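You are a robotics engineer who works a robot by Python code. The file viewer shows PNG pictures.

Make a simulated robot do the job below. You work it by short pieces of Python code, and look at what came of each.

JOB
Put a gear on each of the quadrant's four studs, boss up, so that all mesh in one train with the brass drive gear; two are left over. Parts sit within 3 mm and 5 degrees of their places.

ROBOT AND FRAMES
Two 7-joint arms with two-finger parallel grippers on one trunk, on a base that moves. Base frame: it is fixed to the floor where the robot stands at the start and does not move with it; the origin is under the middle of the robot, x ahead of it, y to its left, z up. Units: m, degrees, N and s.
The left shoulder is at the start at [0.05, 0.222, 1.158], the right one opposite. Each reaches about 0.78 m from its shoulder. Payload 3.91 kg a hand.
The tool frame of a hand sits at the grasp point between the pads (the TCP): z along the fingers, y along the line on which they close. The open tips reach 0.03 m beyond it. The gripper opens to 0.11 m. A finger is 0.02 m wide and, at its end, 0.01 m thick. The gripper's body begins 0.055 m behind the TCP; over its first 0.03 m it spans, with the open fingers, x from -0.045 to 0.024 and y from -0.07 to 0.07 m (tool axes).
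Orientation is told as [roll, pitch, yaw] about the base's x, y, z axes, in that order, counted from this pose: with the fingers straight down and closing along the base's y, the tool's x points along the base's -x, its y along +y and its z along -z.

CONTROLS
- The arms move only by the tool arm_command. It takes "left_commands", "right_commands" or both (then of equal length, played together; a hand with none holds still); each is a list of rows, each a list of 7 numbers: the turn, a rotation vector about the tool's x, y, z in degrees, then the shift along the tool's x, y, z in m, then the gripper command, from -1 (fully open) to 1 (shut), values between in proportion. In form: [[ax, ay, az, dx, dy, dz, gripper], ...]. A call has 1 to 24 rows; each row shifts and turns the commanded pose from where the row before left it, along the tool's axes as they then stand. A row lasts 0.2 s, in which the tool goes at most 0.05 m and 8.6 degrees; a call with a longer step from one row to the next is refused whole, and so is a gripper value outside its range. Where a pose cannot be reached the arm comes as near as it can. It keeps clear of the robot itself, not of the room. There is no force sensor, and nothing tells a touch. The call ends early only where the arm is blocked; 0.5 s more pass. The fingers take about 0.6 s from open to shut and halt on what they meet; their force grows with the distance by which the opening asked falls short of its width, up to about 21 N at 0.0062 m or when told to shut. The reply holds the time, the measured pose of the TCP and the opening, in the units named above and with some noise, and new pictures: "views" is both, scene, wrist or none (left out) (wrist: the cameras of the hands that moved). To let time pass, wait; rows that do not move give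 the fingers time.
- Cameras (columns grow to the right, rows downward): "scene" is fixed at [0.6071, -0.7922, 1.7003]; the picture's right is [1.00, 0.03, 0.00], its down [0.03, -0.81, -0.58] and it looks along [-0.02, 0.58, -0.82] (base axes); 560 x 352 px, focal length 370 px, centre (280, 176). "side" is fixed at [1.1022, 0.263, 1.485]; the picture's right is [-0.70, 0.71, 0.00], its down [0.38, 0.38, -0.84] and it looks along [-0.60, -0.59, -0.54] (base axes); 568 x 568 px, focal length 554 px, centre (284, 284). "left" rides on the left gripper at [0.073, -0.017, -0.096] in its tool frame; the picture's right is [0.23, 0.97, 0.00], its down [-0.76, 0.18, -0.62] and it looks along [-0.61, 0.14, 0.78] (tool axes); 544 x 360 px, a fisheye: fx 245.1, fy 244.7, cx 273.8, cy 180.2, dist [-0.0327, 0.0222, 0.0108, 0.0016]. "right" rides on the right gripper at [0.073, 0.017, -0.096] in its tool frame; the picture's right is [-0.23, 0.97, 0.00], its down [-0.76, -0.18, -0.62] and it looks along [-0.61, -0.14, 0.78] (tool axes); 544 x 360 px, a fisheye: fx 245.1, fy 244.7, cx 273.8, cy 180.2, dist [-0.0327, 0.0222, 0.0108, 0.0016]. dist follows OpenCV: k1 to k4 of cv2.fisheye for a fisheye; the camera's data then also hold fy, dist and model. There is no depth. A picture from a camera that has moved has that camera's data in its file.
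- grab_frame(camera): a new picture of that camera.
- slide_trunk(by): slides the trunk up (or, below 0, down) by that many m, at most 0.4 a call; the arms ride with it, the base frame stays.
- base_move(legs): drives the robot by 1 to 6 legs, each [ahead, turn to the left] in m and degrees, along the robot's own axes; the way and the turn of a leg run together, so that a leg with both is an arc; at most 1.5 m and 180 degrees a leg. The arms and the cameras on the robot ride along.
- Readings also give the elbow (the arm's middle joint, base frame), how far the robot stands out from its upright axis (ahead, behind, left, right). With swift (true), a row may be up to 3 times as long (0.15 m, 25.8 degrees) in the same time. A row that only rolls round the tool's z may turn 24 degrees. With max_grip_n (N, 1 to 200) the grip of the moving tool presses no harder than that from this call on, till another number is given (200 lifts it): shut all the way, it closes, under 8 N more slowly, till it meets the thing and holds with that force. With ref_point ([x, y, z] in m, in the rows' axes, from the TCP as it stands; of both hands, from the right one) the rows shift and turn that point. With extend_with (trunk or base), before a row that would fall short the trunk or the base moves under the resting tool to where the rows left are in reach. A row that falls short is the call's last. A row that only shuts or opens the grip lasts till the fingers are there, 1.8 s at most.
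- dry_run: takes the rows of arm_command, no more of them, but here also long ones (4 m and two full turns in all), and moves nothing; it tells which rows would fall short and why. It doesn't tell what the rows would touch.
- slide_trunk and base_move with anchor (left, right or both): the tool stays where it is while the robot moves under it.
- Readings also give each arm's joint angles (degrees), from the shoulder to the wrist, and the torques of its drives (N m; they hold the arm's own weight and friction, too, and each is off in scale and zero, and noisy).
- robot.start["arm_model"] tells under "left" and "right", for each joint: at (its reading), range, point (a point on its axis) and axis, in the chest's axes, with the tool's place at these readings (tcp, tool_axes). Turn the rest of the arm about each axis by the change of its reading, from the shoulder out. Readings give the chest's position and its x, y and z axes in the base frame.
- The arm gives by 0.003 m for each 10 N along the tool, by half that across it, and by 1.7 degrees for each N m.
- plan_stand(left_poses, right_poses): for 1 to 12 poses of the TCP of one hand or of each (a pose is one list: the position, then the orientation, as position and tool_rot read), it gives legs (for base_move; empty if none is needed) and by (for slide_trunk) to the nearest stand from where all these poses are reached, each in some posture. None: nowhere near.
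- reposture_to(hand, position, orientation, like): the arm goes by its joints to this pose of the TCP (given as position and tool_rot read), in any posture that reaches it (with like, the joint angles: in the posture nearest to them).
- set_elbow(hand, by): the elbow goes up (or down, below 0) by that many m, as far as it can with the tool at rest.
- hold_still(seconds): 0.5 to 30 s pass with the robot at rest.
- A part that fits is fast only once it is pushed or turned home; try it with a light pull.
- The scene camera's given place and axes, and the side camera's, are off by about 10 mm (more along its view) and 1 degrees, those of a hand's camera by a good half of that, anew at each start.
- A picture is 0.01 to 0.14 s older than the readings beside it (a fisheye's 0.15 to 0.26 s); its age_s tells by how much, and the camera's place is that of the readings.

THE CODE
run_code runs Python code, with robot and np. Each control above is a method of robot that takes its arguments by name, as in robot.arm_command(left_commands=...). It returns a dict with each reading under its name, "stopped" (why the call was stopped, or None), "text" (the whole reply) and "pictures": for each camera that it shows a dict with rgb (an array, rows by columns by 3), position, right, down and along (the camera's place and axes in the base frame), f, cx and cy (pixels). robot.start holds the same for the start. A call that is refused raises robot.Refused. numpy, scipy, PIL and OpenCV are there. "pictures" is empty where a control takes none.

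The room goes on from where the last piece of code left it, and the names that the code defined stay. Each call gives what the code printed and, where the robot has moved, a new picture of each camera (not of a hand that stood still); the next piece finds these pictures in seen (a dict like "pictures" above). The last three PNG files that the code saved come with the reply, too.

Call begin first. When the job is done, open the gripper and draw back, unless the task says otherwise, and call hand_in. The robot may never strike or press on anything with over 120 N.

Request:
begin()

```text
The code runs in /workdir/runs/start0.
time: 0.0
left_position: [0.4036, 0.0115, 1.1597]
left_tool_rot: [0.0, 0.0, 0.1]
left_grip_width: 0.1099
left_joint angles: [111.9, 14.5, -81.4, 86.7, -69.0, 104.6, -103.4]
left_joint torques: [12.0, 1.18, 5.79, -1.17, 0.0, -0.07, 0.05]
left_elbow: [0.3215, 0.2778, 1.2679]
right_position: [0.3285, -0.3311, 1.1451]
right_tool_rot: [0.1, 0.0, 0.0]
right_grip_width: 0.11
right_joint angles: [-6.0, 118.7, 26.6, 115.2, -56.0, 93.8, -145.3]
right_joint torques: [6.12, 7.35, 4.87, -3.03, 0.04, 0.03, -0.03]
right_elbow: [0.0825, -0.4759, 1.3073]
trunk travel left (down, up): [-0.4, 0.082]
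robot x, y, heading: [-0.0006, 0.0014, -0.1]
stands out: [0.448, 0.293, 0.339, 0.553]
chest position: [0.0002, 0.0009, 1.1577]
chest axes: [[1.0, 0.0, 0.0], [0.0, 1.0, 0.0], [0.0, 0.0, 1.0]]
at 0 s; pictures: scene, right, left, side
```

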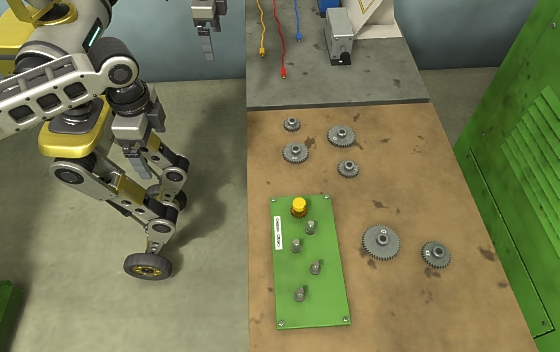

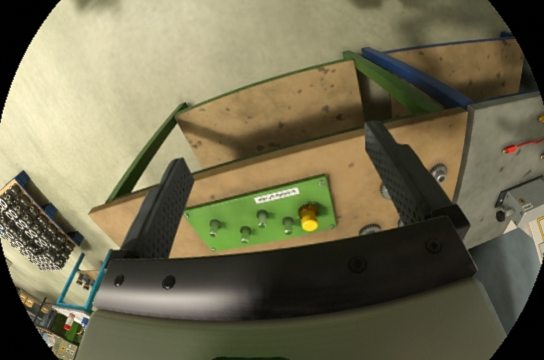

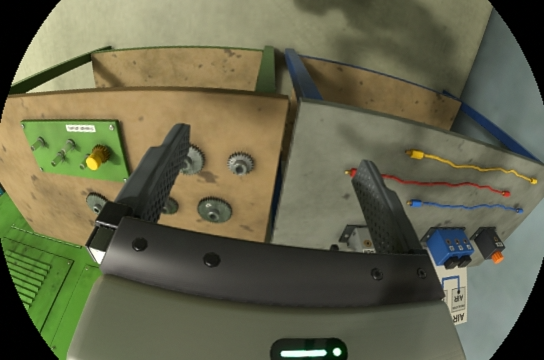

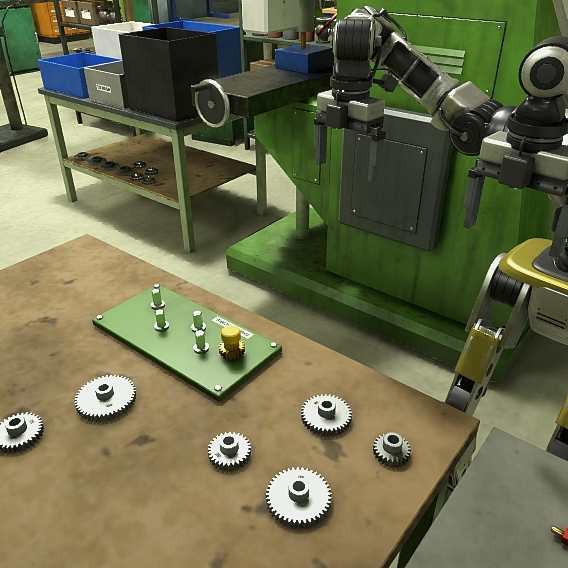

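```python
import cv2, json
from PIL import Image
s=robot.start
for k,v in s.items():
    if k not in('pictures','text'): print(k,v)
for c,p in s['pictures'].items():
    print(c,{k:(v if k!='rgb' else v.shape) for k,v in p.items()})
def save(name,img,box=None,sc=3):
    if box: img=img[box[1]:box[3],box[0]:box[2]]
    Image.fromarray(cv2.resize(img,None,fx=sc,fy=sc,interpolation=cv2.INTER_CUBIC)).save(name)
save('a.png',s['pictures']['side']['rgb'],(0,260,440,560),3)
save('b.png',s['pictures']['scene']['rgb'],(250,100,480,340),5)
```

```text
stopped None
time 0.0
left_position [0.4036, 0.0115, 1.1597]
left_tool_rot [0.0, 0.0, 0.1]
left_grip_width 0.1099
left_joint angles [111.9, 14.5, -81.4, 86.7, -69.0, 104.6, -103.4]
left_joint torques [12.0, 1.18, 5.79, -1.17, 0.0, -0.07, 0.05]
left_elbow [0.3215, 0.2778, 1.2679]
right_position [0.3285, -0.3311, 1.1451]
right_tool_rot [0.1, 0.0, 0.0]
right_grip_width 0.11
right_joint angles [-6.0, 118.7, 26.6, 115.2, -56.0, 93.8, -145.3]
right_joint torques [6.12, 7.35, 4.87, -3.03, 0.04, 0.03, -0.03]
right_elbow [0.0825, -0.4759, 1.3073]
trunk travel left (down, up) [-0.4, 0.082]
robot x, y, heading [-0.0006, 0.0014, -0.1]
stands out [0.448, 0.293, 0.339, 0.553]
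chest position [0.0002, 0.0009, 1.1577]
chest axes [[1.0, 0.0, 0.0], [0.0, 1.0, 0.0], [0.0, 0.0, 1.0]]
arm_model {'left': {'at': [111.87, 14.51, -81.36, 86.73, -69.0, 104.58, -103.42], 'range': [[-66.0, 170.0], [-23.0, 147.0], [-147.0, 147.0], [2.0, 144.0], [-164.0, 164.0], [-115.0, 115.0], [-172.0, 172.0]], 'point': [[0.05, 0.1578, 0.0], [0.05, 0.2222, 0.0], [0.1302, 0.2446, 0.0322], [0.3208, 0.2777, 0.112], [0.3593, 0.197, 0.1421], [0.4034, 0.0127, 0.1915], [0.4034, 0.0127, 0.1365]], 'axis': [[0.0, -1.0, 0.0], [-0.3725, 0.0, 0.928], [-0.8984, -0.2506, -0.3606], [0.4032, -0.1455, -0.9035], [-0.225, 0.9412, -0.252], [0.9726, 0.2325, 0.0], [0.0, 0.0003, 1.0]], 'slides': [False, False, False, False, False, False, False], 'tcp': [0.4034, 0.0127, 0.0015], 'tool_axes': [[-1.0, -0.0004, 0.0], [-0.0004, 1.0, -0.0003], [0.0, -0.0003, -1.0]]}, 'right': {'at': [-5.97, 118.71, 26.56, 115.23, -55.97, 93.75, -145.32], 'range': [[-66.0, 170.0], [-23.0, 147.0], [-147.0, 147.0], [2.0, 144.0], [-164.0, 164.0], [-115.0, 115.0], [-172.0, 172.0]], 'point': [[0.05, -0.1578, 0.0], [0.05, -0.2222, 0.0], [0.0545, -0.3005, 0.0427], [0.0835, -0.479, 0.1481], [0.1679, -0.4406, 0.1653], [0.3286, -0.3294, 0.178], [0.3286, -0.3294, 0.123]], 'axis': [[0.0, -1.0, 0.0], [-0.9946, 0.0, 0.104], [0.0499, -0.8771, 0.4778], [-0.3632, 0.4297, 0.8267], [0.8204, 0.5681, 0.0651], [-0.5693, 0.8221, -0.0004], [-0.0001, -0.0005, -1.0]], 'slides': [False, False, False, False, False, False, False], 'tcp': [0.3285, -0.3295, -0.012], 'tool_axes': [[-1.0, -0.0005, 0.0001], [-0.0005, 1.0, -0.0005], [-0.0001, -0.0005, -1.0]]}}
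scene {'position': array([ 0.6071, -0.7922,  1.7003]), 'right': array([0.9995, 0.0331, 0.    ]), 'down': array([ 0.027 , -0.8146, -0.5793]), 'along': array([-0.0192,  0.579 , -0.8151]), 'f': 370.5, 'cx': 280.0, 'cy': 176.0, 'age_s': 0.103, 'rgb': (352, 560, 3)}
right {'position': array([ 0.2558, -0.3116,  1.242 ]), 'right': array([ 2.268e-01,  9.740e-01, -6.000e-04]), 'down': array([ 0.7619, -0.1771,  0.623 ]), 'along': array([ 0.6067, -0.1418, -0.7821]), 'f': 245.1, 'cx': 273.8, 'cy': 180.2, 'fy': 244.7, 'dist': array([-0.0327,  0.0222,  0.0108,  0.0016]), 'model': 'fisheye', 'age_s': 0.252, 'rgb': (360, 544, 3)}
left {'position': array([ 0.3307, -0.0045,  1.2557]), 'right': array([-2.274e-01,  9.738e-01,  7.000e-04]), 'down': array([0.7623, 0.1776, 0.6223]), 'along': array([ 0.6059,  0.142 , -0.7828]), 'f': 245.1, 'cx': 273.8, 'cy': 180.2, 'fy': 244.7, 'dist': array([-0.0327,  0.0222,  0.0108,  0.0016]), 'model': 'fisheye', 'age_s': 0.166, 'rgb': (360, 544, 3)}
side {'position': array([1.1022, 0.263 , 1.485 ]), 'right': array([-0.7009,  0.7132,  0.    ]), 'down': array([ 0.384 ,  0.3774, -0.8427]), 'along': array([-0.601 , -0.5907, -0.5385]), 'f': 553.5, 'cx': 284.0, 'cy': 284.0, 'age_s': 0.085, 'rgb': (568, 568, 3)}
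at 0 s; pictures: a.png, b.png
```

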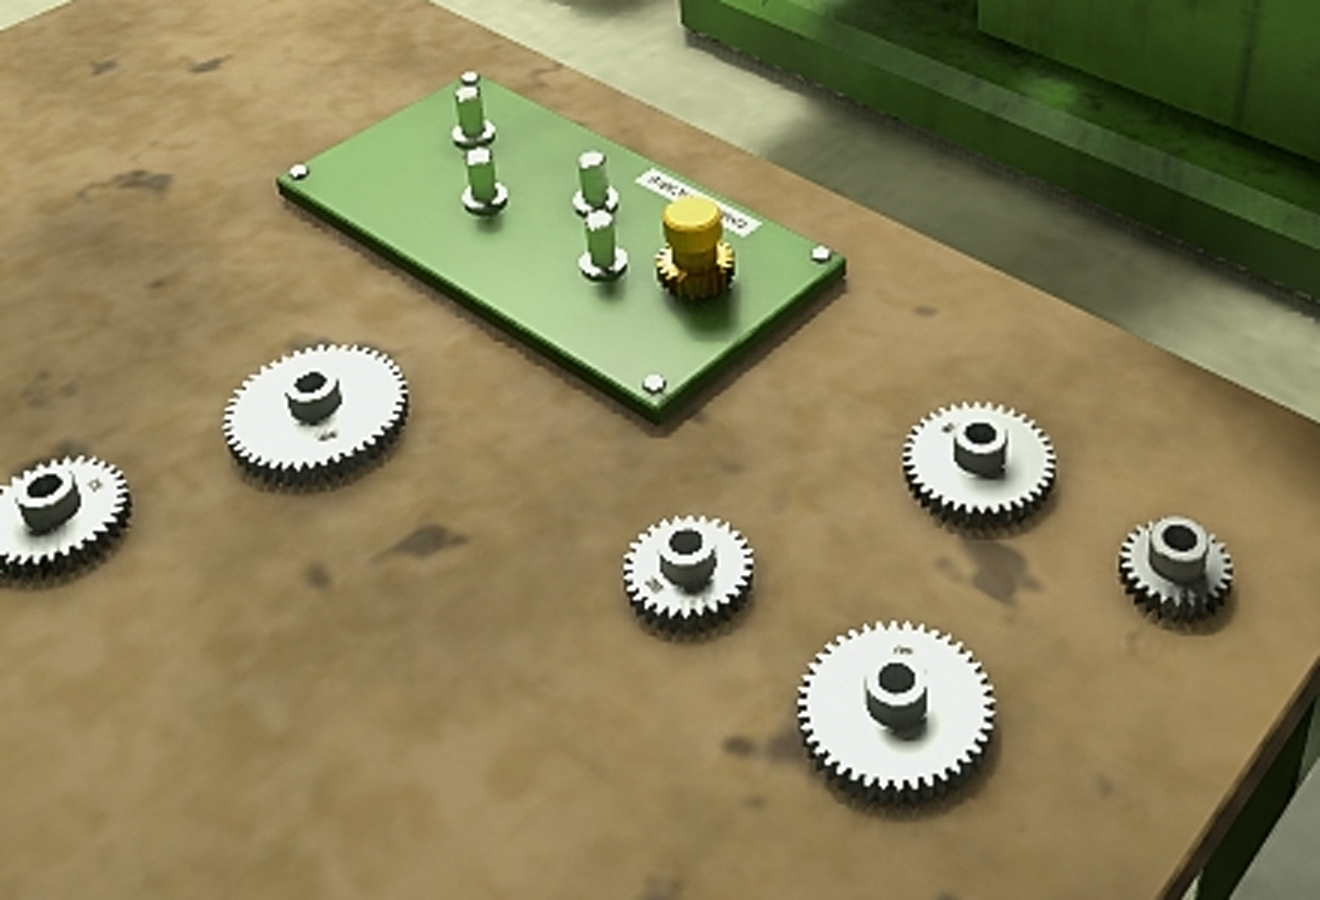

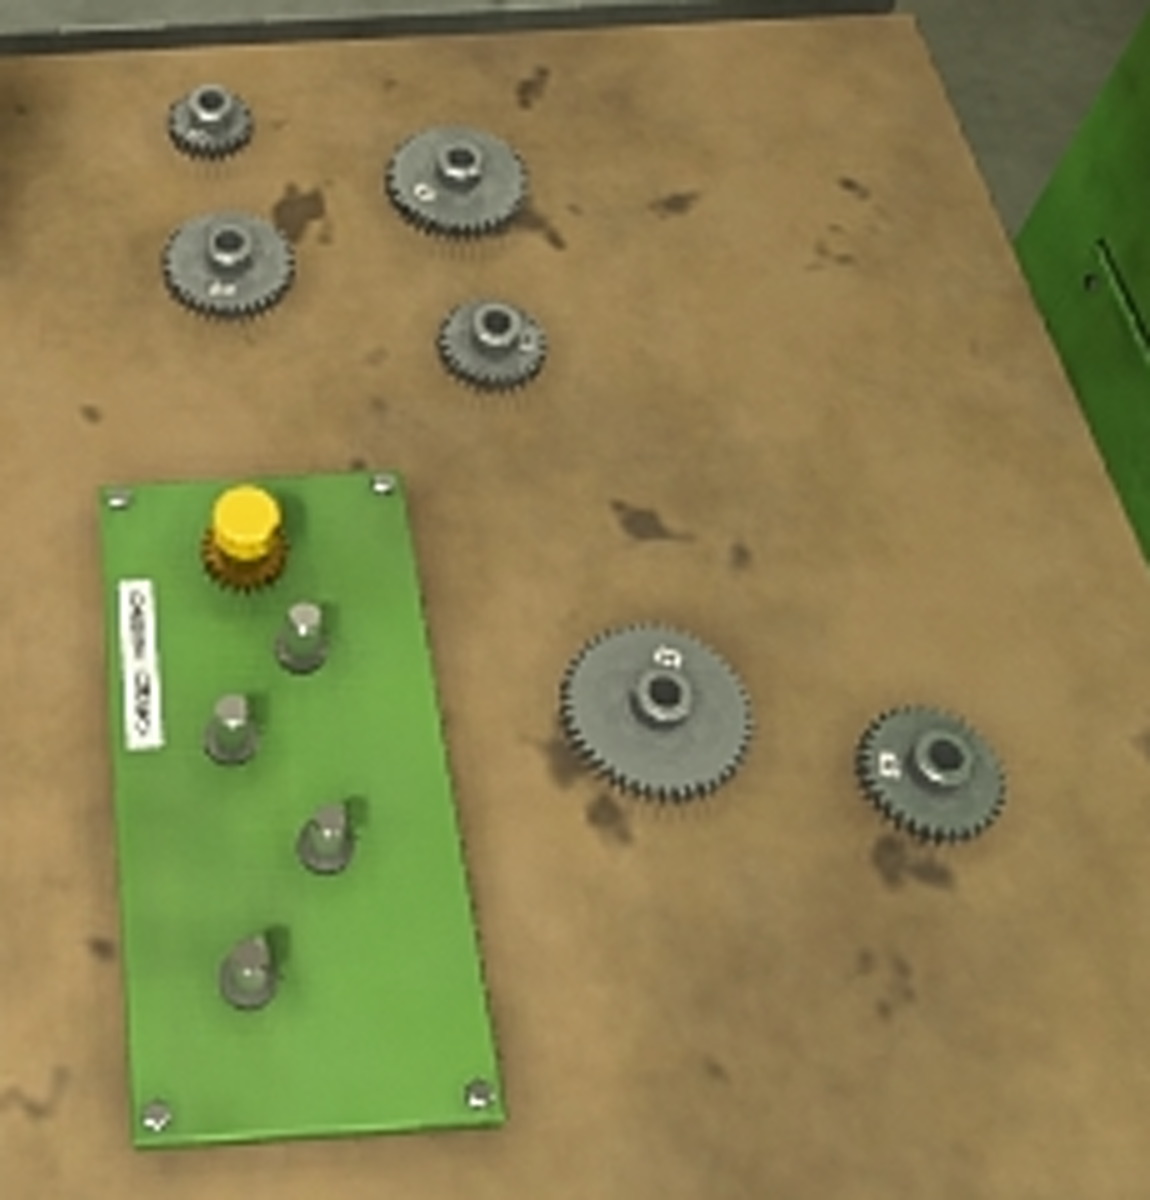

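```python
from scipy.spatial.transform import Rotation as Rot
from scipy.optimize import least_squares
np.set_printoptions(precision=4,suppress=True,linewidth=150)
def camR(p): return np.array([p['right'],p['down'],p['along']],float).T
def ray(p,u,v):
    x=(u-p['cx'])/p['f']; y=(v-p['cy'])/p.get('fy',p['f'])
    if p.get('model')=='fisheye':
        td=np.hypot(x,y); k=p['dist']; t=td
        for i in range(20):
            t=t-(t*(1+k[0]*t**2+k[1]*t**4+k[2]*t**6+k[3]*t**8)-td)/(1+3*k[0]*t**2+5*k[1]*t**4+7*k[2]*t**6+9*k[3]*t**8)
        d=np.array([x/max(td,1e-9)*np.sin(t),y/max(td,1e-9)*np.sin(t),np.cos(t)])
    else: d=np.array([x,y,1.])
    d=camR(p)@d
    return np.array(p['position'],float),d/np.linalg.norm(d)
def proj(p,X):
    X=np.asarray(X,float)
    q=(X-p['position'])@camR(p)
    if p.get('model')=='fisheye':
        r=np.hypot(q[...,0],q[...,1]); t=np.arctan2(r,q[...,2]); k=p['dist']
        td=t*(1+k[0]*t**2+k[1]*t**4+k[2]*t**6+k[3]*t**8)
        x=q[...,0]/np.maximum(r,1e-12)*td; y=q[...,1]/np.maximum(r,1e-12)*td
    else: x=q[...,0]/q[...,2]; y=q[...,1]/q[...,2]
    return np.stack([x*p['f']+p['cx'],y*p.get('fy',p['f'])+p['cy']],-1)
def tri(rays):
    A=np.zeros((3,3));b=np.zeros(3)
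    for o,d in rays:
        M=np.eye(3)-np.outer(d,d);A+=M;b+=M@o
    X=np.linalg.solve(A,b)
    return X,[np.linalg.norm(np.cross(X-o,d)) for o,d in rays]
def onz(p,u,v,z):
    o,d=ray(p,u,v); return o+d*(z-o[2])/d[2]
P0=s['pictures']
pts={'sc1':((118,497),(821,254)),'sc2':((383,483),(654,383)),'sc3':((157,1114),(470,78)),'sc4':((479,1094),(298,172)),
'A':((210,100),(1178,537)),'B':((229,242),(980,432)),'C':((460,158),(897,677)),'D':((496,322),(686,542)),'E':((664,691),(311,382)),'F':((944,756),(45,486)),
'knob':((247,512),(692,212)),'s1':((305,614),(599,218)),'s2':((232,708),(592,159)),'s3':((331,816),(479,155)),'s4':((251,950),(467,92)),
'b1':((301,650),(603,263)),'b2':((231,740),(596,203)),'b3':((325,848),(484,198)),'b4':((248,982),(473,132))}
M0={};fixobs={}
for k,(a,b) in pts.items():
    a=((a[0]+.5)/5-.5+250,(a[1]+.5)/5-.5+100); b=((b[0]+.5)/3-.5,(b[1]+.5)/3-.5+260)
    fixobs[k]=(a,b)
    X,e=tri([ray(P0['scene'],*a),ray(P0['side'],*b)]);M0[k]=X
    print(k,X,np.round(e,4))
```

```text
sc1 [ 0.5733 -0.2814  0.8755] [0.0012 0.0012]
sc2 [ 0.7116 -0.2676  0.8754] [0.0004 0.0004]
sc3 [ 0.6044 -0.5894  0.873 ] [0.0022 0.0022]
sc4 [ 0.7426 -0.576   0.872 ] [0.0018 0.0018]
A [ 0.6156 -0.0041  0.8872] [0.0006 0.0006]
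B [ 0.6281 -0.1146  0.8866] [0.0005 0.0005]
C [ 0.7633 -0.0452  0.8863] [0.0011 0.0011]
D [ 0.7764 -0.1663  0.8853] [0.0001 0.0001]
E [ 0.8418 -0.3876  0.8842] [0.0006 0.0006]
F [ 0.9698 -0.4162  0.8829] [0. 0.]
knob [ 0.6387 -0.317   0.9226] [0.0009 0.0009]
s1 [ 0.6676 -0.3648  0.9085] [0.0011 0.0011]
s2 [ 0.6332 -0.4149  0.9071] [0.0015 0.0015]
s3 [ 0.6782 -0.4664  0.9071] [0.0015 0.0015]
s4 [ 0.643  -0.5289  0.9074] [0.0023 0.0023]
b1 [ 0.6674 -0.3665  0.8746] [0.0006 0.0006]
b2 [ 0.6336 -0.4157  0.8739] [0.0011 0.0011]
b3 [ 0.678  -0.4684  0.8738] [0.0015 0.0015]
b4 [ 0.6423 -0.5319  0.8745] [0.0014 0.0014]
at 0 s; pictures: none, as the robot has not moved
```

```python
sc=P0['scene'];sd=P0['side']
def S(a): return ((a[0]+.5)/5-.5+250,(a[1]+.5)/5-.5+100)
for k,(a,b) in {'A':((167,120),(254,120)),'B':((162,262),(296,260)),'C':((385,180),(529,178)),'D':((437,342),(548,342)),'E':((559,708),(754,708)),'F':((855,771),(1007,771)),'drv':((201,550),(290,550))}.items():
    z=0.87 if k!='drv' else 0.888
    print(k,np.linalg.norm(onz(sc,*S(a),z)-onz(sc,*S(b),z)))
for uv in [(248,110),(248,340),(430,102),(535,350)]: print(onz(sc,*uv,0.856))
for uv in [(86,235),(478,418),(0,272)]: print(onz(sd,*uv,0.856))
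for poses in ([[0.64,-0.53,0.90,0,0,0],[0.64,-0.53,1.0,0,0,0],[0.84,-0.39,0.89,0,0,0],[0.78,-0.166,0.89,0,0,0],[0.616,0,0.89,0,0,0]],[[0.64,-0.53,0.90,0,0,0],[0.84,-0.39,0.89,0,0,0]],[[0.64,-0.53,0.90,0,0,0],[0.67,-0.36,0.89,0,0,0]]):
    r=robot.plan_stand(right_poses=poses);print(r['text'])
save('a.png',sc['rgb'],(0,0,280,352),3)
save('b.png',sd['rgb'],(330,150,568,568),3)
```

```text
A 0.05318787142291878
B 0.07732423556052002
C 0.08604003593165645
D 0.06199063141521238
E 0.09531076066003345
F 0.07273103298555021
drv 0.04498126246566112
[0.4762 0.0632 0.856 ]
[ 0.5334 -0.6223  0.856 ]
[1.0659 0.1193 0.856 ]
[ 1.1363 -0.622   0.856 ]
[ 0.5812 -0.9292  0.856 ]
[0.4637 0.0518 0.856 ]
[ 0.8003 -0.9035  0.856 ]
legs: [[0.0, -56.3], [0.2704, 0.0], [0.0, 116.3]]
by: 0.0
legs: [[0.0, -63.4], [0.3354, 0.0], [0.0, 123.4]]
by: 0.0
legs: [[0.0, -45.0], [0.2121, 0.0], [0.0, 45.0]]
by: -0.1
at 0 s; pictures: scene, side, a.png, b.png
```

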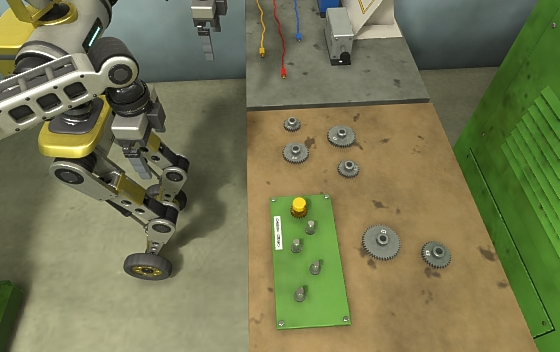

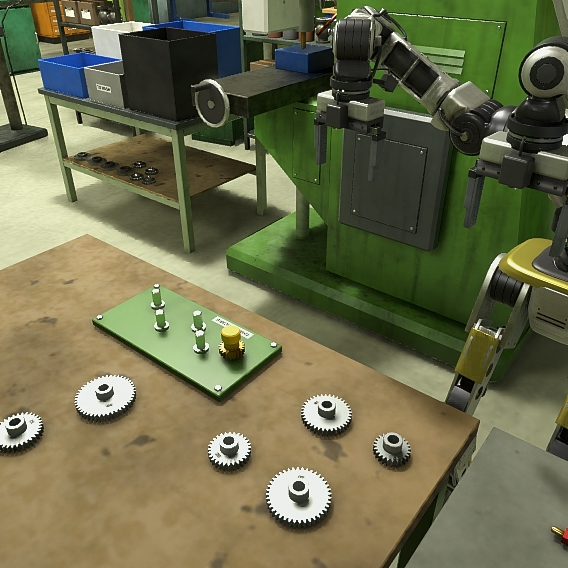

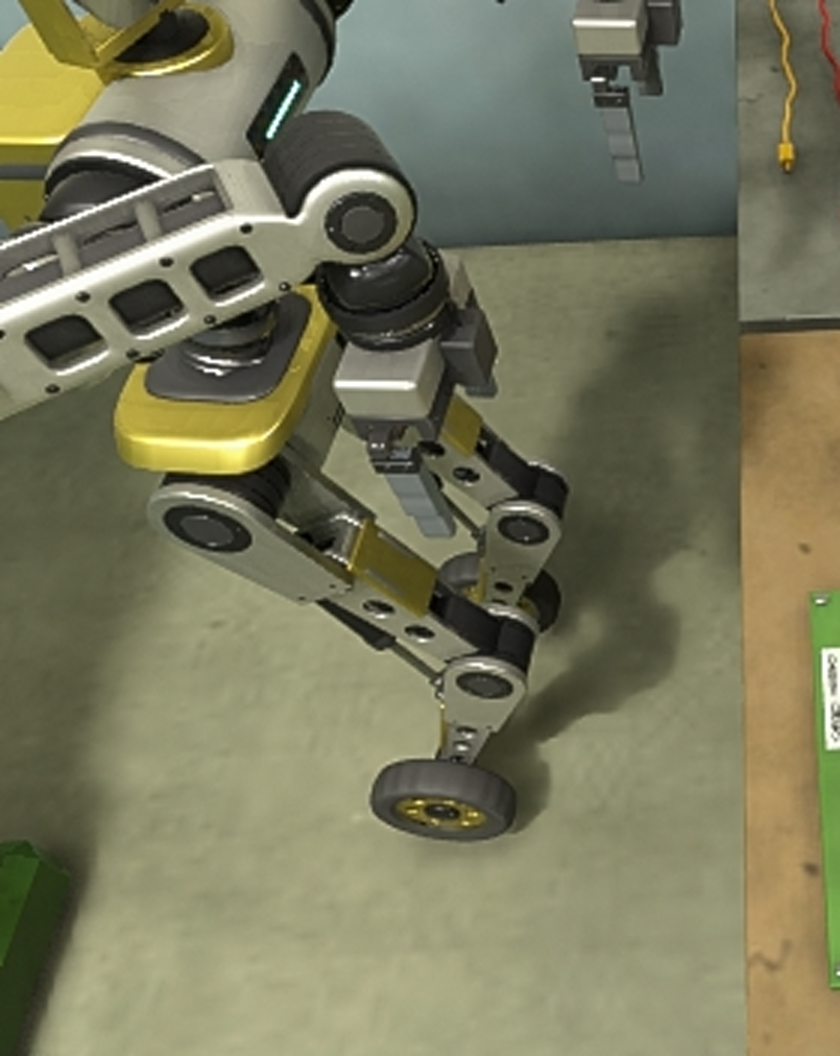

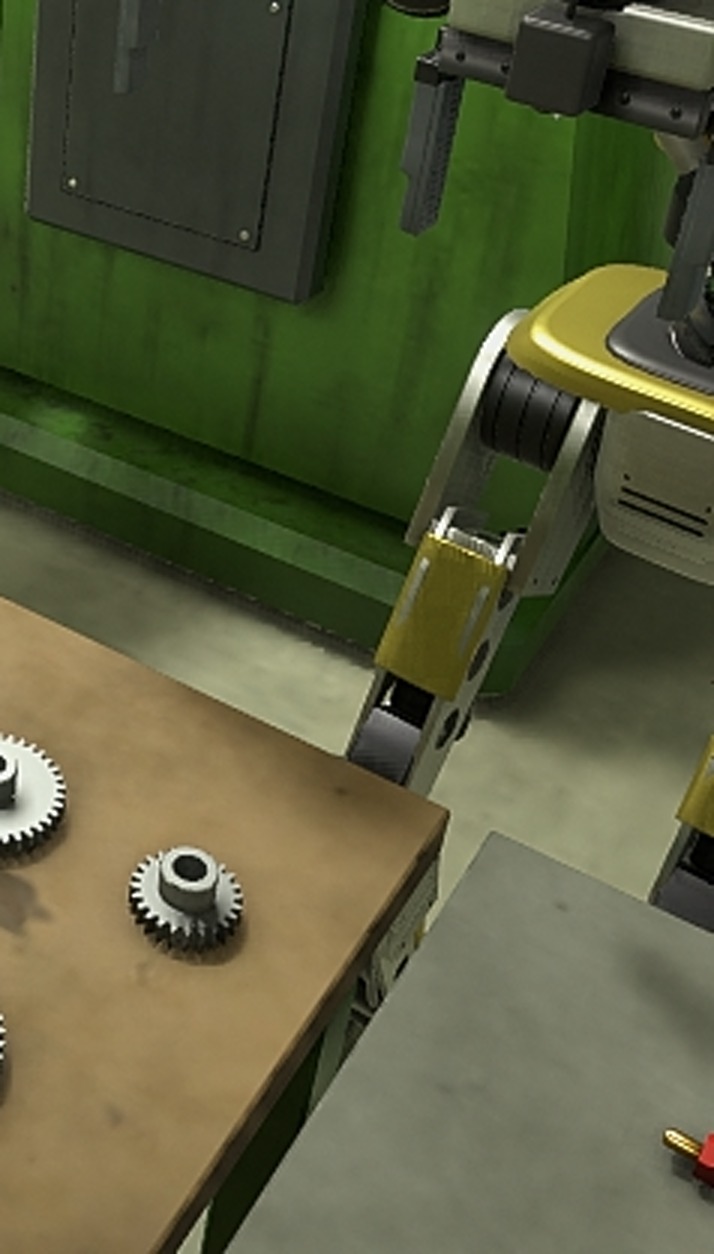

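```python
for uv in [(487/3,682/3),(527/3,680/3),(443/3,812/3),(207/3,528/3)]:
    o,d=ray(sc,*uv)
    print([ (o+d*(y-o[1])/d[1]).round(3) for y in (-0.15,-0.2,-0.25)])
print(tri([ray(sc,505/3,632/3),ray(sd,330+385/3,150+745/3)]))
print(tri([ray(sc,395/3,565/3),ray(sd,330+445/3,150+615/3)]))
save('a.png',P0['right']['rgb'],None,2.5)
save('b.png',P0['left']['rgb'],None,2.5)
```

```text
[array([ 0.138, -0.15 ,  0.438]), array([ 0.174, -0.2  ,  0.537]), array([ 0.211, -0.25 ,  0.635])]
[array([ 0.191, -0.15 ,  0.447]), array([ 0.223, -0.2  ,  0.545]), array([ 0.256, -0.25 ,  0.642])]
[array([-0.053, -0.15 , -0.022]), array([-0.002, -0.2  ,  0.112]), array([ 0.049, -0.25 ,  0.246])]
[array([-0.068, -0.15 ,  0.766]), array([-0.015, -0.2  ,  0.839]), array([ 0.038, -0.25 ,  0.911])]
(array([ 0.164 , -0.121 ,  0.5529]), [np.float64(0.026405972092492225), np.float64(0.02640597209249235)])
(array([ 0.0788, -0.1133,  0.6523]), [np.float64(0.002831406528400991), np.float64(0.0028314065284011074)])
at 0 s; pictures: a.png, b.png
```

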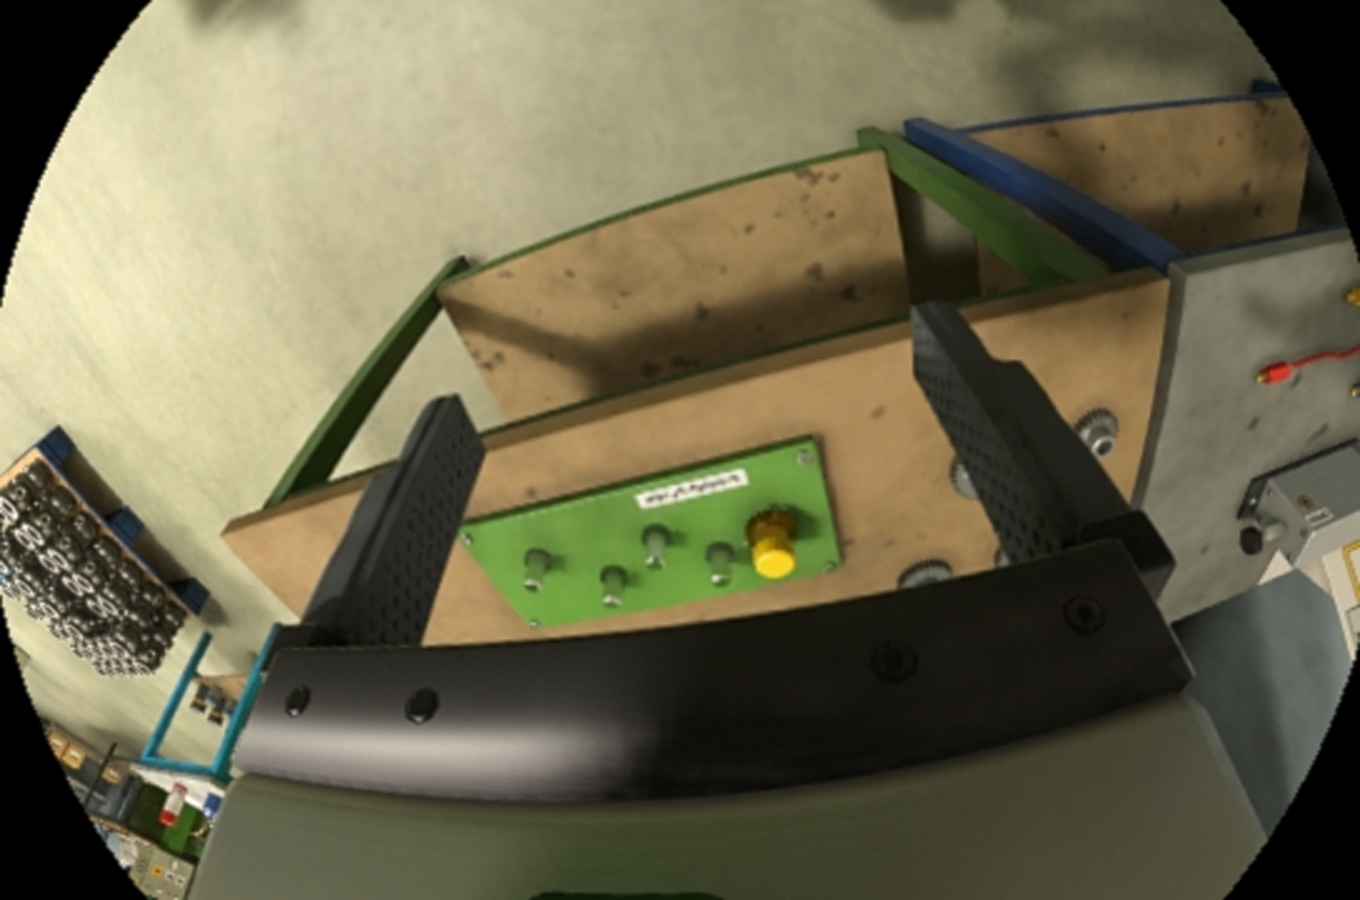

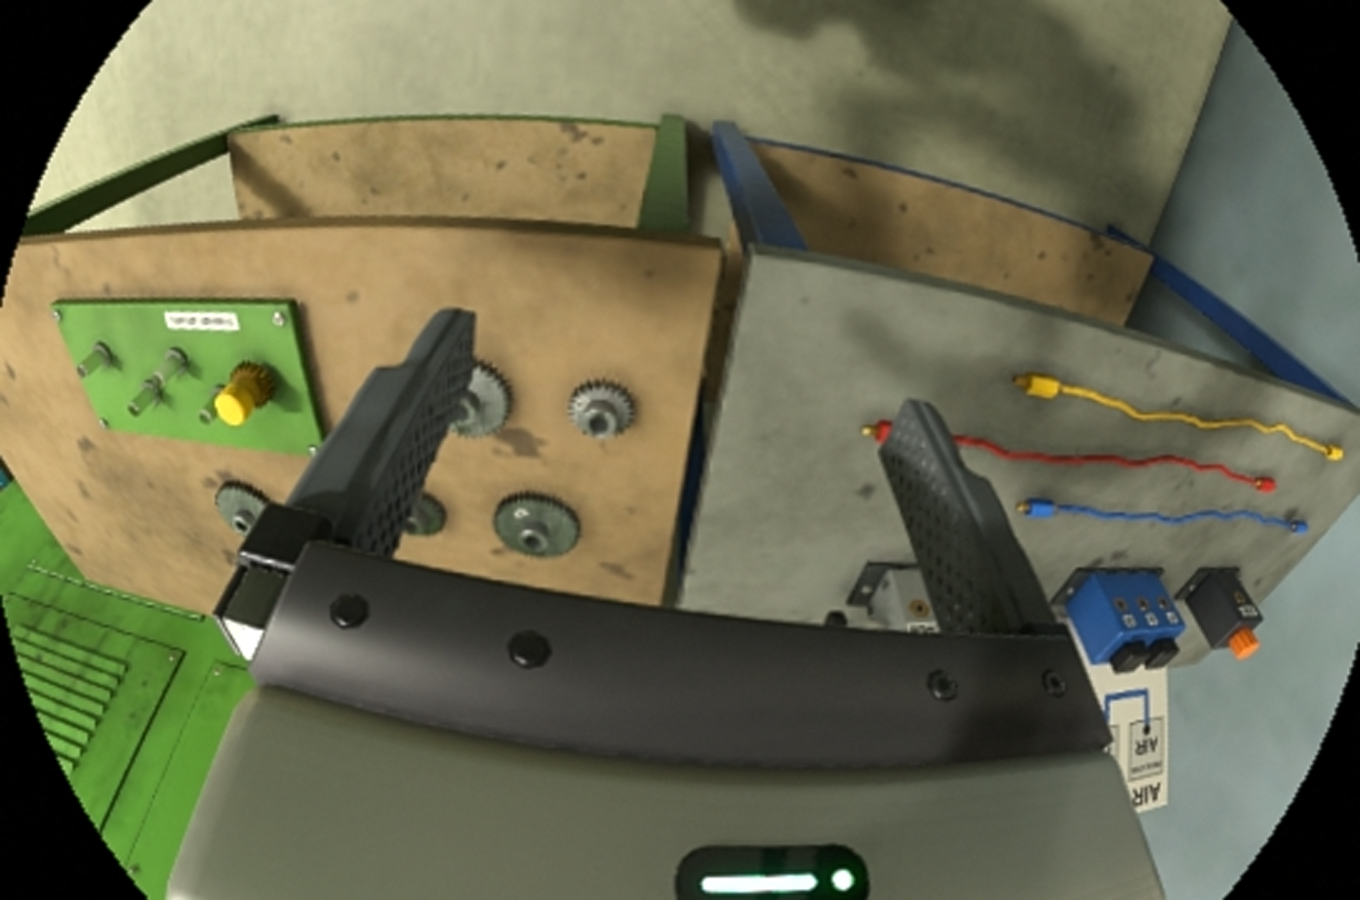

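```python
print('machine',onz(sd,227,273,0),onz(sd,495,384,0),onz(sc,22,300,0.0),onz(sc,22,288,0.15))
L=P0['left'];R_=P0['right']
print('leg foot',tri([ray(L,672/2.5,116/2.5),ray(R_,868/2.5,129/2.5)]))
print('shelf corner',tri([ray(L,232/2.5,133/2.5),ray(R_,440/2.5,292/2.5)]))
print('top corner',tri([ray(L,722/2.5,250/2.5),ray(R_,1168/2.5,280/2.5)]))
print(onz(L,672/2.5,116/2.5,0),onz(L,722/2.5,122/2.5,0),onz(L,276/2.5,118/2.5,0))
```

```text
machine [-0.4246 -1.6486  0.    ] [-0.6151 -0.2758  0.    ] [-0.5829 -0.3148  0.    ] [-0.4999 -0.3073  0.15  ]
leg foot (array([0.4845, 0.0056, 0.0297]), [np.float64(0.0037722662086663414), np.float64(0.003772266208666398)])
shelf corner (array([ 0.581 , -0.8879,  0.1693]), [np.float64(0.002487417671026023), np.float64(0.002487417671025964)])
top corner (array([0.4668, 0.0526, 0.855 ]), [np.float64(0.0028441963776963592), np.float64(0.002844196377696382)])
[0.4844 0.0069 0.    ] [0.4735 0.1061 0.    ] [ 0.5793 -0.8891  0.    ]
at 0 s; pictures: none, as the robot has not moved
```

```python
r=robot.base_move(legs=[[0,-63],[0.24,0],[0,69],[0.14,0]])
print(r['text'])
```

```text
time: 11.6
left_position: [0.6017, -0.1233, 1.1593]
left_tool_rot: [-0.1, 0.0, 9.0]
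left_grip_width: 0.1099
left_joint angles: [111.8, 14.5, -81.3, 86.7, -69.0, 104.6, -103.4]
left_joint torques: [12.13, 1.11, 5.7, -1.2, 0.01, -0.06, 0.03]
left_elbow: [0.4817, 0.1265, 1.2705]
right_position: [0.5806, -0.4731, 1.1456]
right_tool_rot: [0.0, -0.1, 8.9]
right_grip_width: 0.11
right_joint angles: [-6.0, 118.8, 26.6, 115.2, -55.9, 93.7, -145.3]
right_joint torques: [6.01, 7.5, 4.88, -3.0, 0.03, 0.05, -0.03]
right_elbow: [0.362, -0.6582, 1.3064]
trunk travel left (down, up): [-0.4, 0.082]
robot x, y, heading: [0.2028, -0.2027, 9.0]
stands out: [0.448, 0.293, 0.339, 0.553]
chest position: [0.2045, -0.197, 1.158]
chest axes: [[0.9881, 0.154, 0.0], [-0.154, 0.9881, 0.0], [0.0, 0.0, 1.0]]
stopped in leg 4: the robot was blocked (the scanner: something stands in the base's way); the commanded pose is now the measured one
at 12 s; pictures: scene, right, left, side
```

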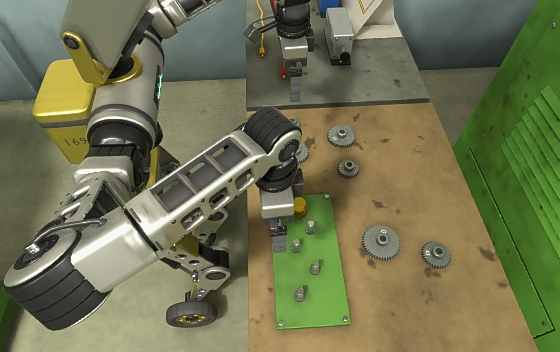

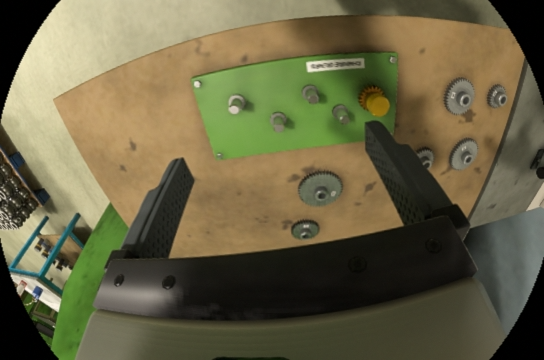

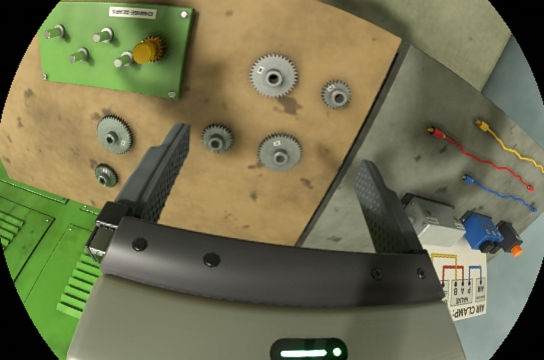

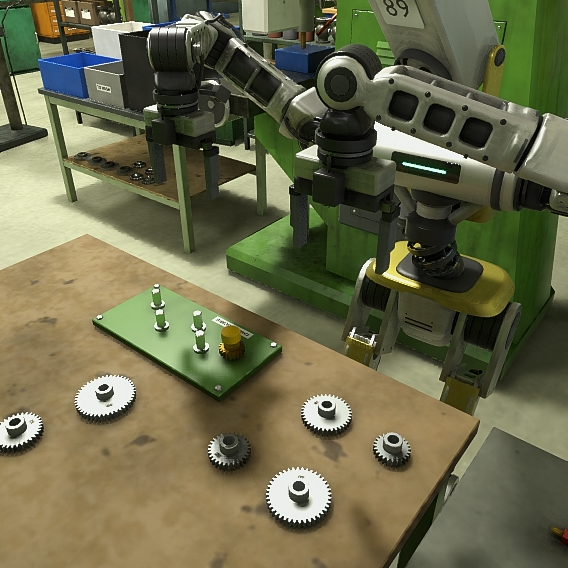

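```python
import time
R0=np.diag([-1.,1,-1])
def Rof(rpy): return Rot.from_euler('xyz',rpy,degrees=True).as_matrix()@R0
def rpyof(R): return Rot.from_matrix(R@R0).as_euler('xyz',degrees=True)
def pose(r,h='right'): return np.array(r[h+'_position'],float),Rof(r[h+'_tool_rot'])
def rows_to(p0,Ra,p1,Rb,g,step=0.04,astep=7.,n=None):
    rv=Rot.from_matrix(Ra.T@Rb).as_rotvec()
    if n is None: n=max(1,int(np.ceil(np.linalg.norm(p1-p0)/step-1e-9)),int(np.ceil(np.degrees(np.linalg.norm(rv))/astep-1e-9)))
    rows=[];R=Ra.copy();dR=Rot.from_rotvec(rv/n).as_matrix()
    for i in range(n):
        rows.append([*map(float,np.degrees(rv/n)),*map(float,R.T@((p1-p0)/n)),float(g)]);R=R@dR
    return rows
rs=[robot.grab_frame(camera='right') for i in range(5)]
print(rs[0]['text']); print(list(rs[0].keys()))
for q in rs: print(q.get('right_position'),q.get('right_tool_rot'),q['pictures']['right']['position'],q['pictures']['right']['along'],q.get('robot x, y, heading'),q.get('chest position'))
p,R=pose(r)
for k,yaw in [('A',30),('B',30),('D',20),('E',9),('s1',9),('s4',9)]:
    for z in (0.9,0.98):
        t=M0[k].copy();t[2]=z
        d=robot.dry_run(right_commands=rows_to(p,R,t,Rof([0,0,yaw]),-1,n=4));print(k,z,d['text'])
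```

```text
taken
['stopped', 'text', 'taken', 'pictures']
None None [ 0.5071 -0.4666  1.2424] [ 0.6218 -0.044  -0.7819] None None
None None [ 0.5071 -0.4666  1.2424] [ 0.6218 -0.044  -0.7819] None None
None None [ 0.5071 -0.4666  1.2424] [ 0.6218 -0.044  -0.7819] None None
None None [ 0.5071 -0.4666  1.2424] [ 0.6218 -0.044  -0.7819] None None
None None [ 0.5071 -0.4666  1.2424] [ 0.6218 -0.044  -0.7819] None None
A 0.9 right hand would fall short: row 3, 4 (row 3: joint 1, 2 at its end (1 is at the shoulder); short by 0.13 m and 6.0 degrees; another posture of the arm reaches the last pose; with extend_with the robot looks for a place from which the rows are in reach)
A 0.98 right hand would fall short: row 3, 4 (row 3: joint 1, 2 at its end (1 is at the shoulder); short by 0.118 m and 5.0 degrees; no clear posture reaches the last pose from here; it does with the base 0.1 m ahead and 0.0 to the left; it does with the tool turned by [15.0, -26.0, 0.0] degrees about the base axes; with extend_with the robot looks for a place from which the rows are in reach)
B 0.9 right hand would fall short: row 3, 4 (row 3: joint 1, 2 at its end (1 is at the shoulder); short by 0.053 m and 3.0 degrees; another posture of the arm reaches the last pose; with extend_with the robot looks for a place from which the rows are in reach)
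B 0.98 right hand would fall short: row 3, 4 (row 3: joint 1, 2 at its end (1 is at the shoulder); short by 0.035 m and 2.0 degrees; no clear posture reaches the last pose from here; it does with the base 0.1 m ahead and 0.0 to the left; it does with the tool turned by [8.0, 29.0, 0.0] degrees about the base axes; with extend_with the robot looks for a place from which the rows are in reach)
D 0.9 right hand would fall short: row 3, 4 (row 3: joint 1, 2 at its end (1 is at the shoulder); short by 0.059 m and 2.0 degrees; another posture of the arm reaches the last pose; with extend_with the robot looks for a place from which the rows are in reach)
D 0.98 right hand would fall short: row 3, 4 (row 3: joint 1, 2 at its end (1 is at the shoulder); short by 0.044 m and 1.0 degrees; another posture of the arm reaches the last pose; with extend_with the robot looks for a place from which the rows are in reach)
E 0.9 right hand would fall short: row 4 (row 4: joint 1, 2 at its end (1 is at the shoulder); short by 0.072 m and 0.0 degrees; another posture of the arm reaches the last pose; with extend_with the robot looks for a place from which the rows are in reach)
E 0.98 right hand would fall short: row 4 (row 4: joint 1, 2 at its end (1 is at the shoulder); short by 0.043 m and 0.0 degrees; another posture of the arm reaches the last pose; with extend_with the robot looks for a place from which the rows are in reach)
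s1 0.9 every row is in reach
s1 0.98 every row is in reach
s4 0.9 every row is in reach
s4 0.98 every row is in reach
at 12 s; pictures: scene, side
```

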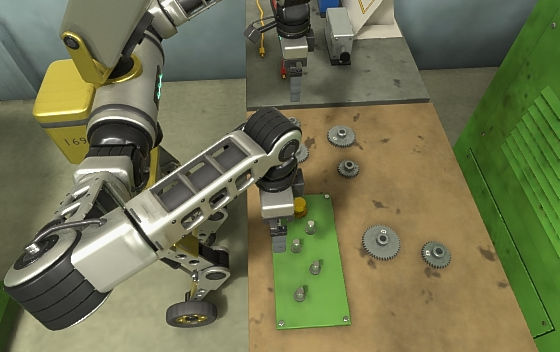

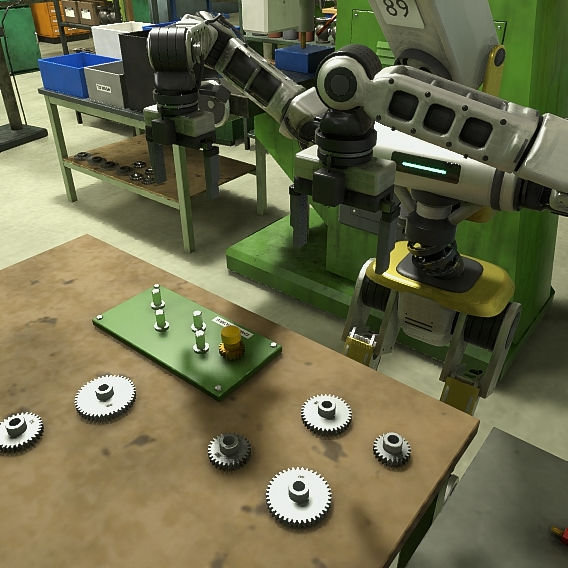

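```python
AM=s['arm_model']
def fk(h,q,chest=None,full=False):
    m=AM[h];T=np.eye(4);pts=[]
    for i in range(7):
        a=np.array(m['axis'][i]);a=a/np.linalg.norm(a);pt=np.array(m['point'][i])
        pts.append(T[:3,:3]@pt+T[:3,3])
        Ri=Rot.from_rotvec(a*np.radians(q[i]-m['at'][i])).as_matrix()
        Ti=np.eye(4);Ti[:3,:3]=Ri;Ti[:3,3]=pt-Ri@pt;T=T@Ti
    p=T[:3,:3]@np.array(m['tcp'])+T[:3,3];R=T[:3,:3]@np.array(m['tool_axes']).T
    if chest is not None:
        cp,cR=chest;p=cp+cR@p;R=cR@R;pts=[cp+cR@x for x in pts]
    return (p,R,pts) if full else (p,R)
def chestof(r): return np.array(r['chest position']),np.array(r['chest axes']).T
ch=chestof(r)
print(fk('right',r['right_joint angles'],ch),pose(r))
def ik(h,p,R,q0,chest,w=1e-4):
    lo,hi=np.array(AM[h]['range']).T
    def f(q):
        a,b=fk(h,q,chest)
        return np.r_[(a-p),0.2*Rot.from_matrix(b.T@R).as_rotvec(),w*np.radians(q-q0)]
    z=least_squares(f,np.clip(q0,lo+1,hi-1),bounds=(lo,hi),x_scale=50)
    return z.x,np.linalg.norm(z.fun[:6])
q0=np.array([111.9,30,81.4,60,69,100,0.])
for k,yaw in [('A',45),('B',40),('D',25),('E',9),('s1',9),('s4',9)]:
    for z in (0.9,0.98):
        t=M0[k].copy();t[2]=z
        q,e=ik('right',t,Rof([0,0,yaw]),q0,ch);print(k,z,q.round(0),round(e,4),fk('right',q,ch,True)[2][3])
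```

```text
(array([ 0.5799, -0.4716,  1.1463]), array([[-0.9881, -0.1543,  0.0003],
       [-0.1543,  0.9881, -0.0003],
       [-0.0002, -0.0003, -1.    ]])) (array([ 0.5806, -0.4731,  1.1456]), array([[-0.988 , -0.1547,  0.0017],
       [-0.1547,  0.988 ,  0.0003],
       [-0.0017,  0.    , -1.    ]]))
A 0.9 [ 80. -23. 147.   2.  53.  92. 164.] 0.1428 [ 0.5394 -0.2622  1.092 ]
A 0.98 [ 90. -23. 147.   2.  57. 101. 168.] 0.1478 [ 0.5467 -0.2611  1.14  ]
B 0.9 [ 81. -23. 147.   2.  40.  99. 171.] 0.1129 [ 0.5404 -0.2621  1.0963]
B 0.98 [ 91. -23. 147.   2.  44. 109. 172.] 0.1183 [ 0.5469 -0.2611  1.1442]
D 0.9 [ 93. -23. 147.  24.  37.  78. 172.] 0.0247 [ 0.5472 -0.261   1.1562]
D 0.98 [101. -23. 147.  24.  38.  87. 172.] 0.0277 [ 0.5445 -0.2614  1.197 ]
E 0.9 [ 86. -15.  98.  44.  86.  81. 151.] 0.0 [ 0.5679 -0.308   1.1344]
E 0.98 [ 93. -16.  95.  46.  85.  89. 150.] 0.0 [ 0.5662 -0.3018  1.1726]
s1 0.9 [120. -23. 147. 100.  64.  51. 127.] 0.0277 [ 0.5188 -0.2654  1.2813]
s1 0.98 [132. -23. 147. 102.  54.  59. 133.] 0.0294 [ 0.4875 -0.2703  1.3314]
s4 0.9 [ 94. -23. 108. 107.  91.  73.  96.] 0.0 [ 0.5507 -0.268   1.1723]
s4 0.98 [109. -23. 109. 108.  77.  75.  99.] 0.0 [ 0.5382 -0.2699  1.2426]
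at 12 s; pictures: none, as the robot has not moved
```

```python
rng=np.random.default_rng(0)
def postures(h,p,R,chest,n=25):
    lo,hi=np.array(AM[h]['range']).T;out=[]
    for i in range(n):
        q,e=ik(h,p,R,rng.uniform(lo,hi),chest)
        if e<1e-3:
            mg=np.minimum(q-lo,hi-q);out.append((mg.min(),q,fk(h,q,chest,True)[2][3]))
    out.sort(key=lambda a:-a[0]);return out
for k,yaw in [('A',45),('B',40),('D',25),('E',9),('s1',9),('s4',9)]:
    t=M0[k].copy();t[2]=0.92
    print(k)
    for m,q,e in postures('right',t,Rof([0,0,yaw]),ch)[:6]: print('  ',round(m),q.round(0),e)
```

```text
A
   11 [  80.  -12.  -86.   62. -102.   91. -143.] [ 0.5559 -0.2866  1.1098]
   11 [  90.  -12. -101.   62.  -85.   81. -142.] [ 0.5589 -0.2836  1.1547]
   11 [ 76. -12. -79.  62.  71. -95.  36.] [ 0.5508 -0.2847  1.0904]
   10 [  94.  -13. -106.   62.  -78.   77. -143.] [ 0.5568 -0.2799  1.1718]
   9 [  70.  -14.  -71.   62.   61. -101.   33.] [ 0.5409 -0.2795  1.0664]
   5 [  62.  -18.  -58.   62.   44. -108.   28.] [ 0.5188 -0.2654  1.0347]
B
   33 [  92.   10. -102.   87.   93.  -79.   45.] [ 0.5861 -0.3948  1.1646]
   31 [  97.    8. -108.   87.  -81.   73. -135.] [ 0.584  -0.3883  1.1902]
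   31 [  98.    8. -109.   87.  -80.   72. -135.] [ 0.5835 -0.3871  1.1939]
   31 [  99.    8. -111.   87.  100.  -72.   45.] [ 0.5829 -0.3858  1.1977]
   29 [ 85.  11. -93.  87.  85. -86.  45.] [ 0.5851 -0.3991  1.1317]
   22 [ 110.    2. -125.   87.  116.  -59.   40.] [ 0.5675 -0.3594  1.2503]
D
   27 [  97.    4. -120.   50.  115.  -73.   24.] [ 0.5821 -0.3659  1.1853]
   18 [  94.    5. -112.   50.  -72.   76. -154.] [ 0.5838 -0.372   1.1726]
   6 [  62.   -7.  -28.   50.   22. -109.   11.] [ 0.5463 -0.3235  1.0352]
   5 [  60.  -13.  -15.   50.    7. -110.    4.] [ 0.5339 -0.3     1.0286]
   5 [  59.  -17.   -6.   50.   -3. -110.   -0.] [ 0.5259 -0.284   1.0281]
   4 [ 105.   -3. -143.   50.  -39.   65. -163.] [ 0.5708 -0.3365  1.22  ]
E
   34 [  89.   28. -102.   45.   98.  -81.   16.] [ 0.5751 -0.49    1.151 ]
   9 [ 101.   -8.  138.   45. -133.  -69.  -23.] [ 0.5735 -0.3339  1.202 ]
   9 [  93.  -14.  112.   45. -108.  -77.  -29.] [ 0.5696 -0.3106  1.1676]
   8 [  63.   12.  -13.   45.   18. -107.   -0.] [ 0.5634 -0.4254  1.0441]
   8 [  90.   28. -103.   45.  -81.   81. -164.] [ 0.5752 -0.4898  1.1526]
   8 [  91.   28. -105.   45.  -79.   80. -164.] [ 0.5755 -0.4889  1.1564]
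s1
   31 [ 103.   51. -116.  106.  -86.   73. -128.] [ 0.5172 -0.5967  1.1934]
   25 [ 107.   50. -122.  106.   96.  -69.   52.] [ 0.5186 -0.5911  1.2095]
   21 [ 110.   48. -126.  106.   98.  -67.   52.] [ 0.5193 -0.5873  1.2188]
   8 [  51.   46.  -48.  106. -113.  107. -134.] [ 0.4952 -0.5829  1.0321]
   3 [  46.   42.  -41.  106.   63. -112.   44.] [ 0.491  -0.5703  1.0104]
   1 [-54. 146.  29. 106. 115. -49.  45.] [ 0.5226 -0.5345  1.293 ]
s4
   20 [  92.   80. -101.  108.  -93.   81. -152.] [ 0.4039 -0.6838  1.1564]
   13 [  24.   68.  -20.  108.   72. -102.   24.] [ 0.3958 -0.6678  1.0564]
   13 [-53. 105.  38. 108.  94. -72.  28.] [ 0.4119 -0.6772  1.1987]
   12 [  23.   67.  -18.  108. -109.  103. -156.] [ 0.3958 -0.6659  1.0514]
   3 [ -35.  140.   -6.  108.  -49.   38. -169.] [ 0.463  -0.5786  1.3301]
   1 [130.   1. 146. 108.  46.  36. 116.] [ 0.5277 -0.3892  1.3347]
at 12 s; pictures: none, as the robot has not moved
```

```python
last=r
G={'left':-1.,'right':-1.}
def brief(r,h):
    print(h,r[h+'_position'],r[h+'_tool_rot'],'w',r[h+'_grip_width'],'q',r[h+'_joint angles'],'chest z',r['chest position'][2],'STOP' if r['stopped'] else '',r['stopped'] or '')
def cmd(h,rows,**kw):
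    global last
    for i in range(0,len(rows),24):
        last=robot.arm_command(**{h+'_commands':rows[i:i+24]},**kw)
        if last['stopped']: print('STOPPED',last['stopped']);break
    return last
def go(h,p1,rpy=None,step=0.03,astep=6.,check=True,quiet=False,n=None,**kw):
    p,R=pose(last,h);R1=R if rpy is None else (Rof(rpy) if np.ndim(rpy)==1 else rpy)
    rows=rows_to(p,R,np.array(p1,float),R1,G[h],step,astep,n)
    if check:
        d=robot.dry_run(**{h+'_commands':rows if len(rows)<=24 else rows_to(p,R,np.array(p1,float),R1,G[h],n=24)})
        if 'every row is in reach' not in d['text']:
            print('NOT MOVED:',d['text']);raise RuntimeError('reach')
    r=cmd(h,rows,**kw)
    if not quiet: brief(r,h)
    if r['stopped']: raise RuntimeError('stopped')
    return r
go('left',[0.50,0.22,1.16],[0,0,9])
q,e=ik('right',np.array([0.62,-0.47,1.13]),Rof([0,0,0]),np.array([105,60,-110,100,-85,95,-140.]),chestof(last));print(q,e)
try:
    last=robot.reposture_to(hand='right',position=[0.62,-0.47,1.13],orientation=[0,0,0],like=list(map(float,q)))
    print(last['text'])
except robot.Refused as ex: print('refused',ex)
```

```text
left [0.4979, 0.2184, 1.1613] [-0.2, 0.0, 8.9] w 0.1099 q [128.4, 73.2, -97.2, 105.1, -70.4, 115.3, -144.4] chest z 1.159  
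[ 123.183    70.2693  -97.6001  108.6917  -71.3503  108.6385 -130.3752] 2.5510547821218497e-08
time: 18.9
left_position: [0.4981, 0.2184, 1.1614]
left_tool_rot: [-0.1, 0.0, 9.0]
left_grip_width: 0.1099
left_joint angles: [129.8, 73.1, -99.0, 105.2, -70.3, 114.8, -144.5]
left_joint torques: [7.33, -5.13, 5.46, -1.07, 0.01, -0.01, 0.05]
left_elbow: [0.2596, 0.3187, 1.2292]
right_position: [0.6202, -0.4692, 1.1291]
right_tool_rot: [-0.1, 0.0, -0.1]
right_grip_width: 0.11
right_joint angles: [117.0, 70.5, -90.4, 109.0, -72.5, 110.5, -129.4]
right_joint torques: [8.33, -3.84, 5.67, -1.36, -0.01, 0.06, -0.03]
right_elbow: [0.4365, -0.6646, 1.213]
trunk travel left (down, up): [-0.4, 0.082]
robot x, y, heading: [0.2028, -0.2027, 9.0]
stands out: [0.416, 0.293, 0.564, 0.558]
chest position: [0.2056, -0.1977, 1.1598]
chest axes: [[0.9881, 0.154, -0.0002], [-0.154, 0.9881, -0.0002], [0.0002, 0.0002, 1.0]]
at 19 s; pictures: scene, right, left, side
```

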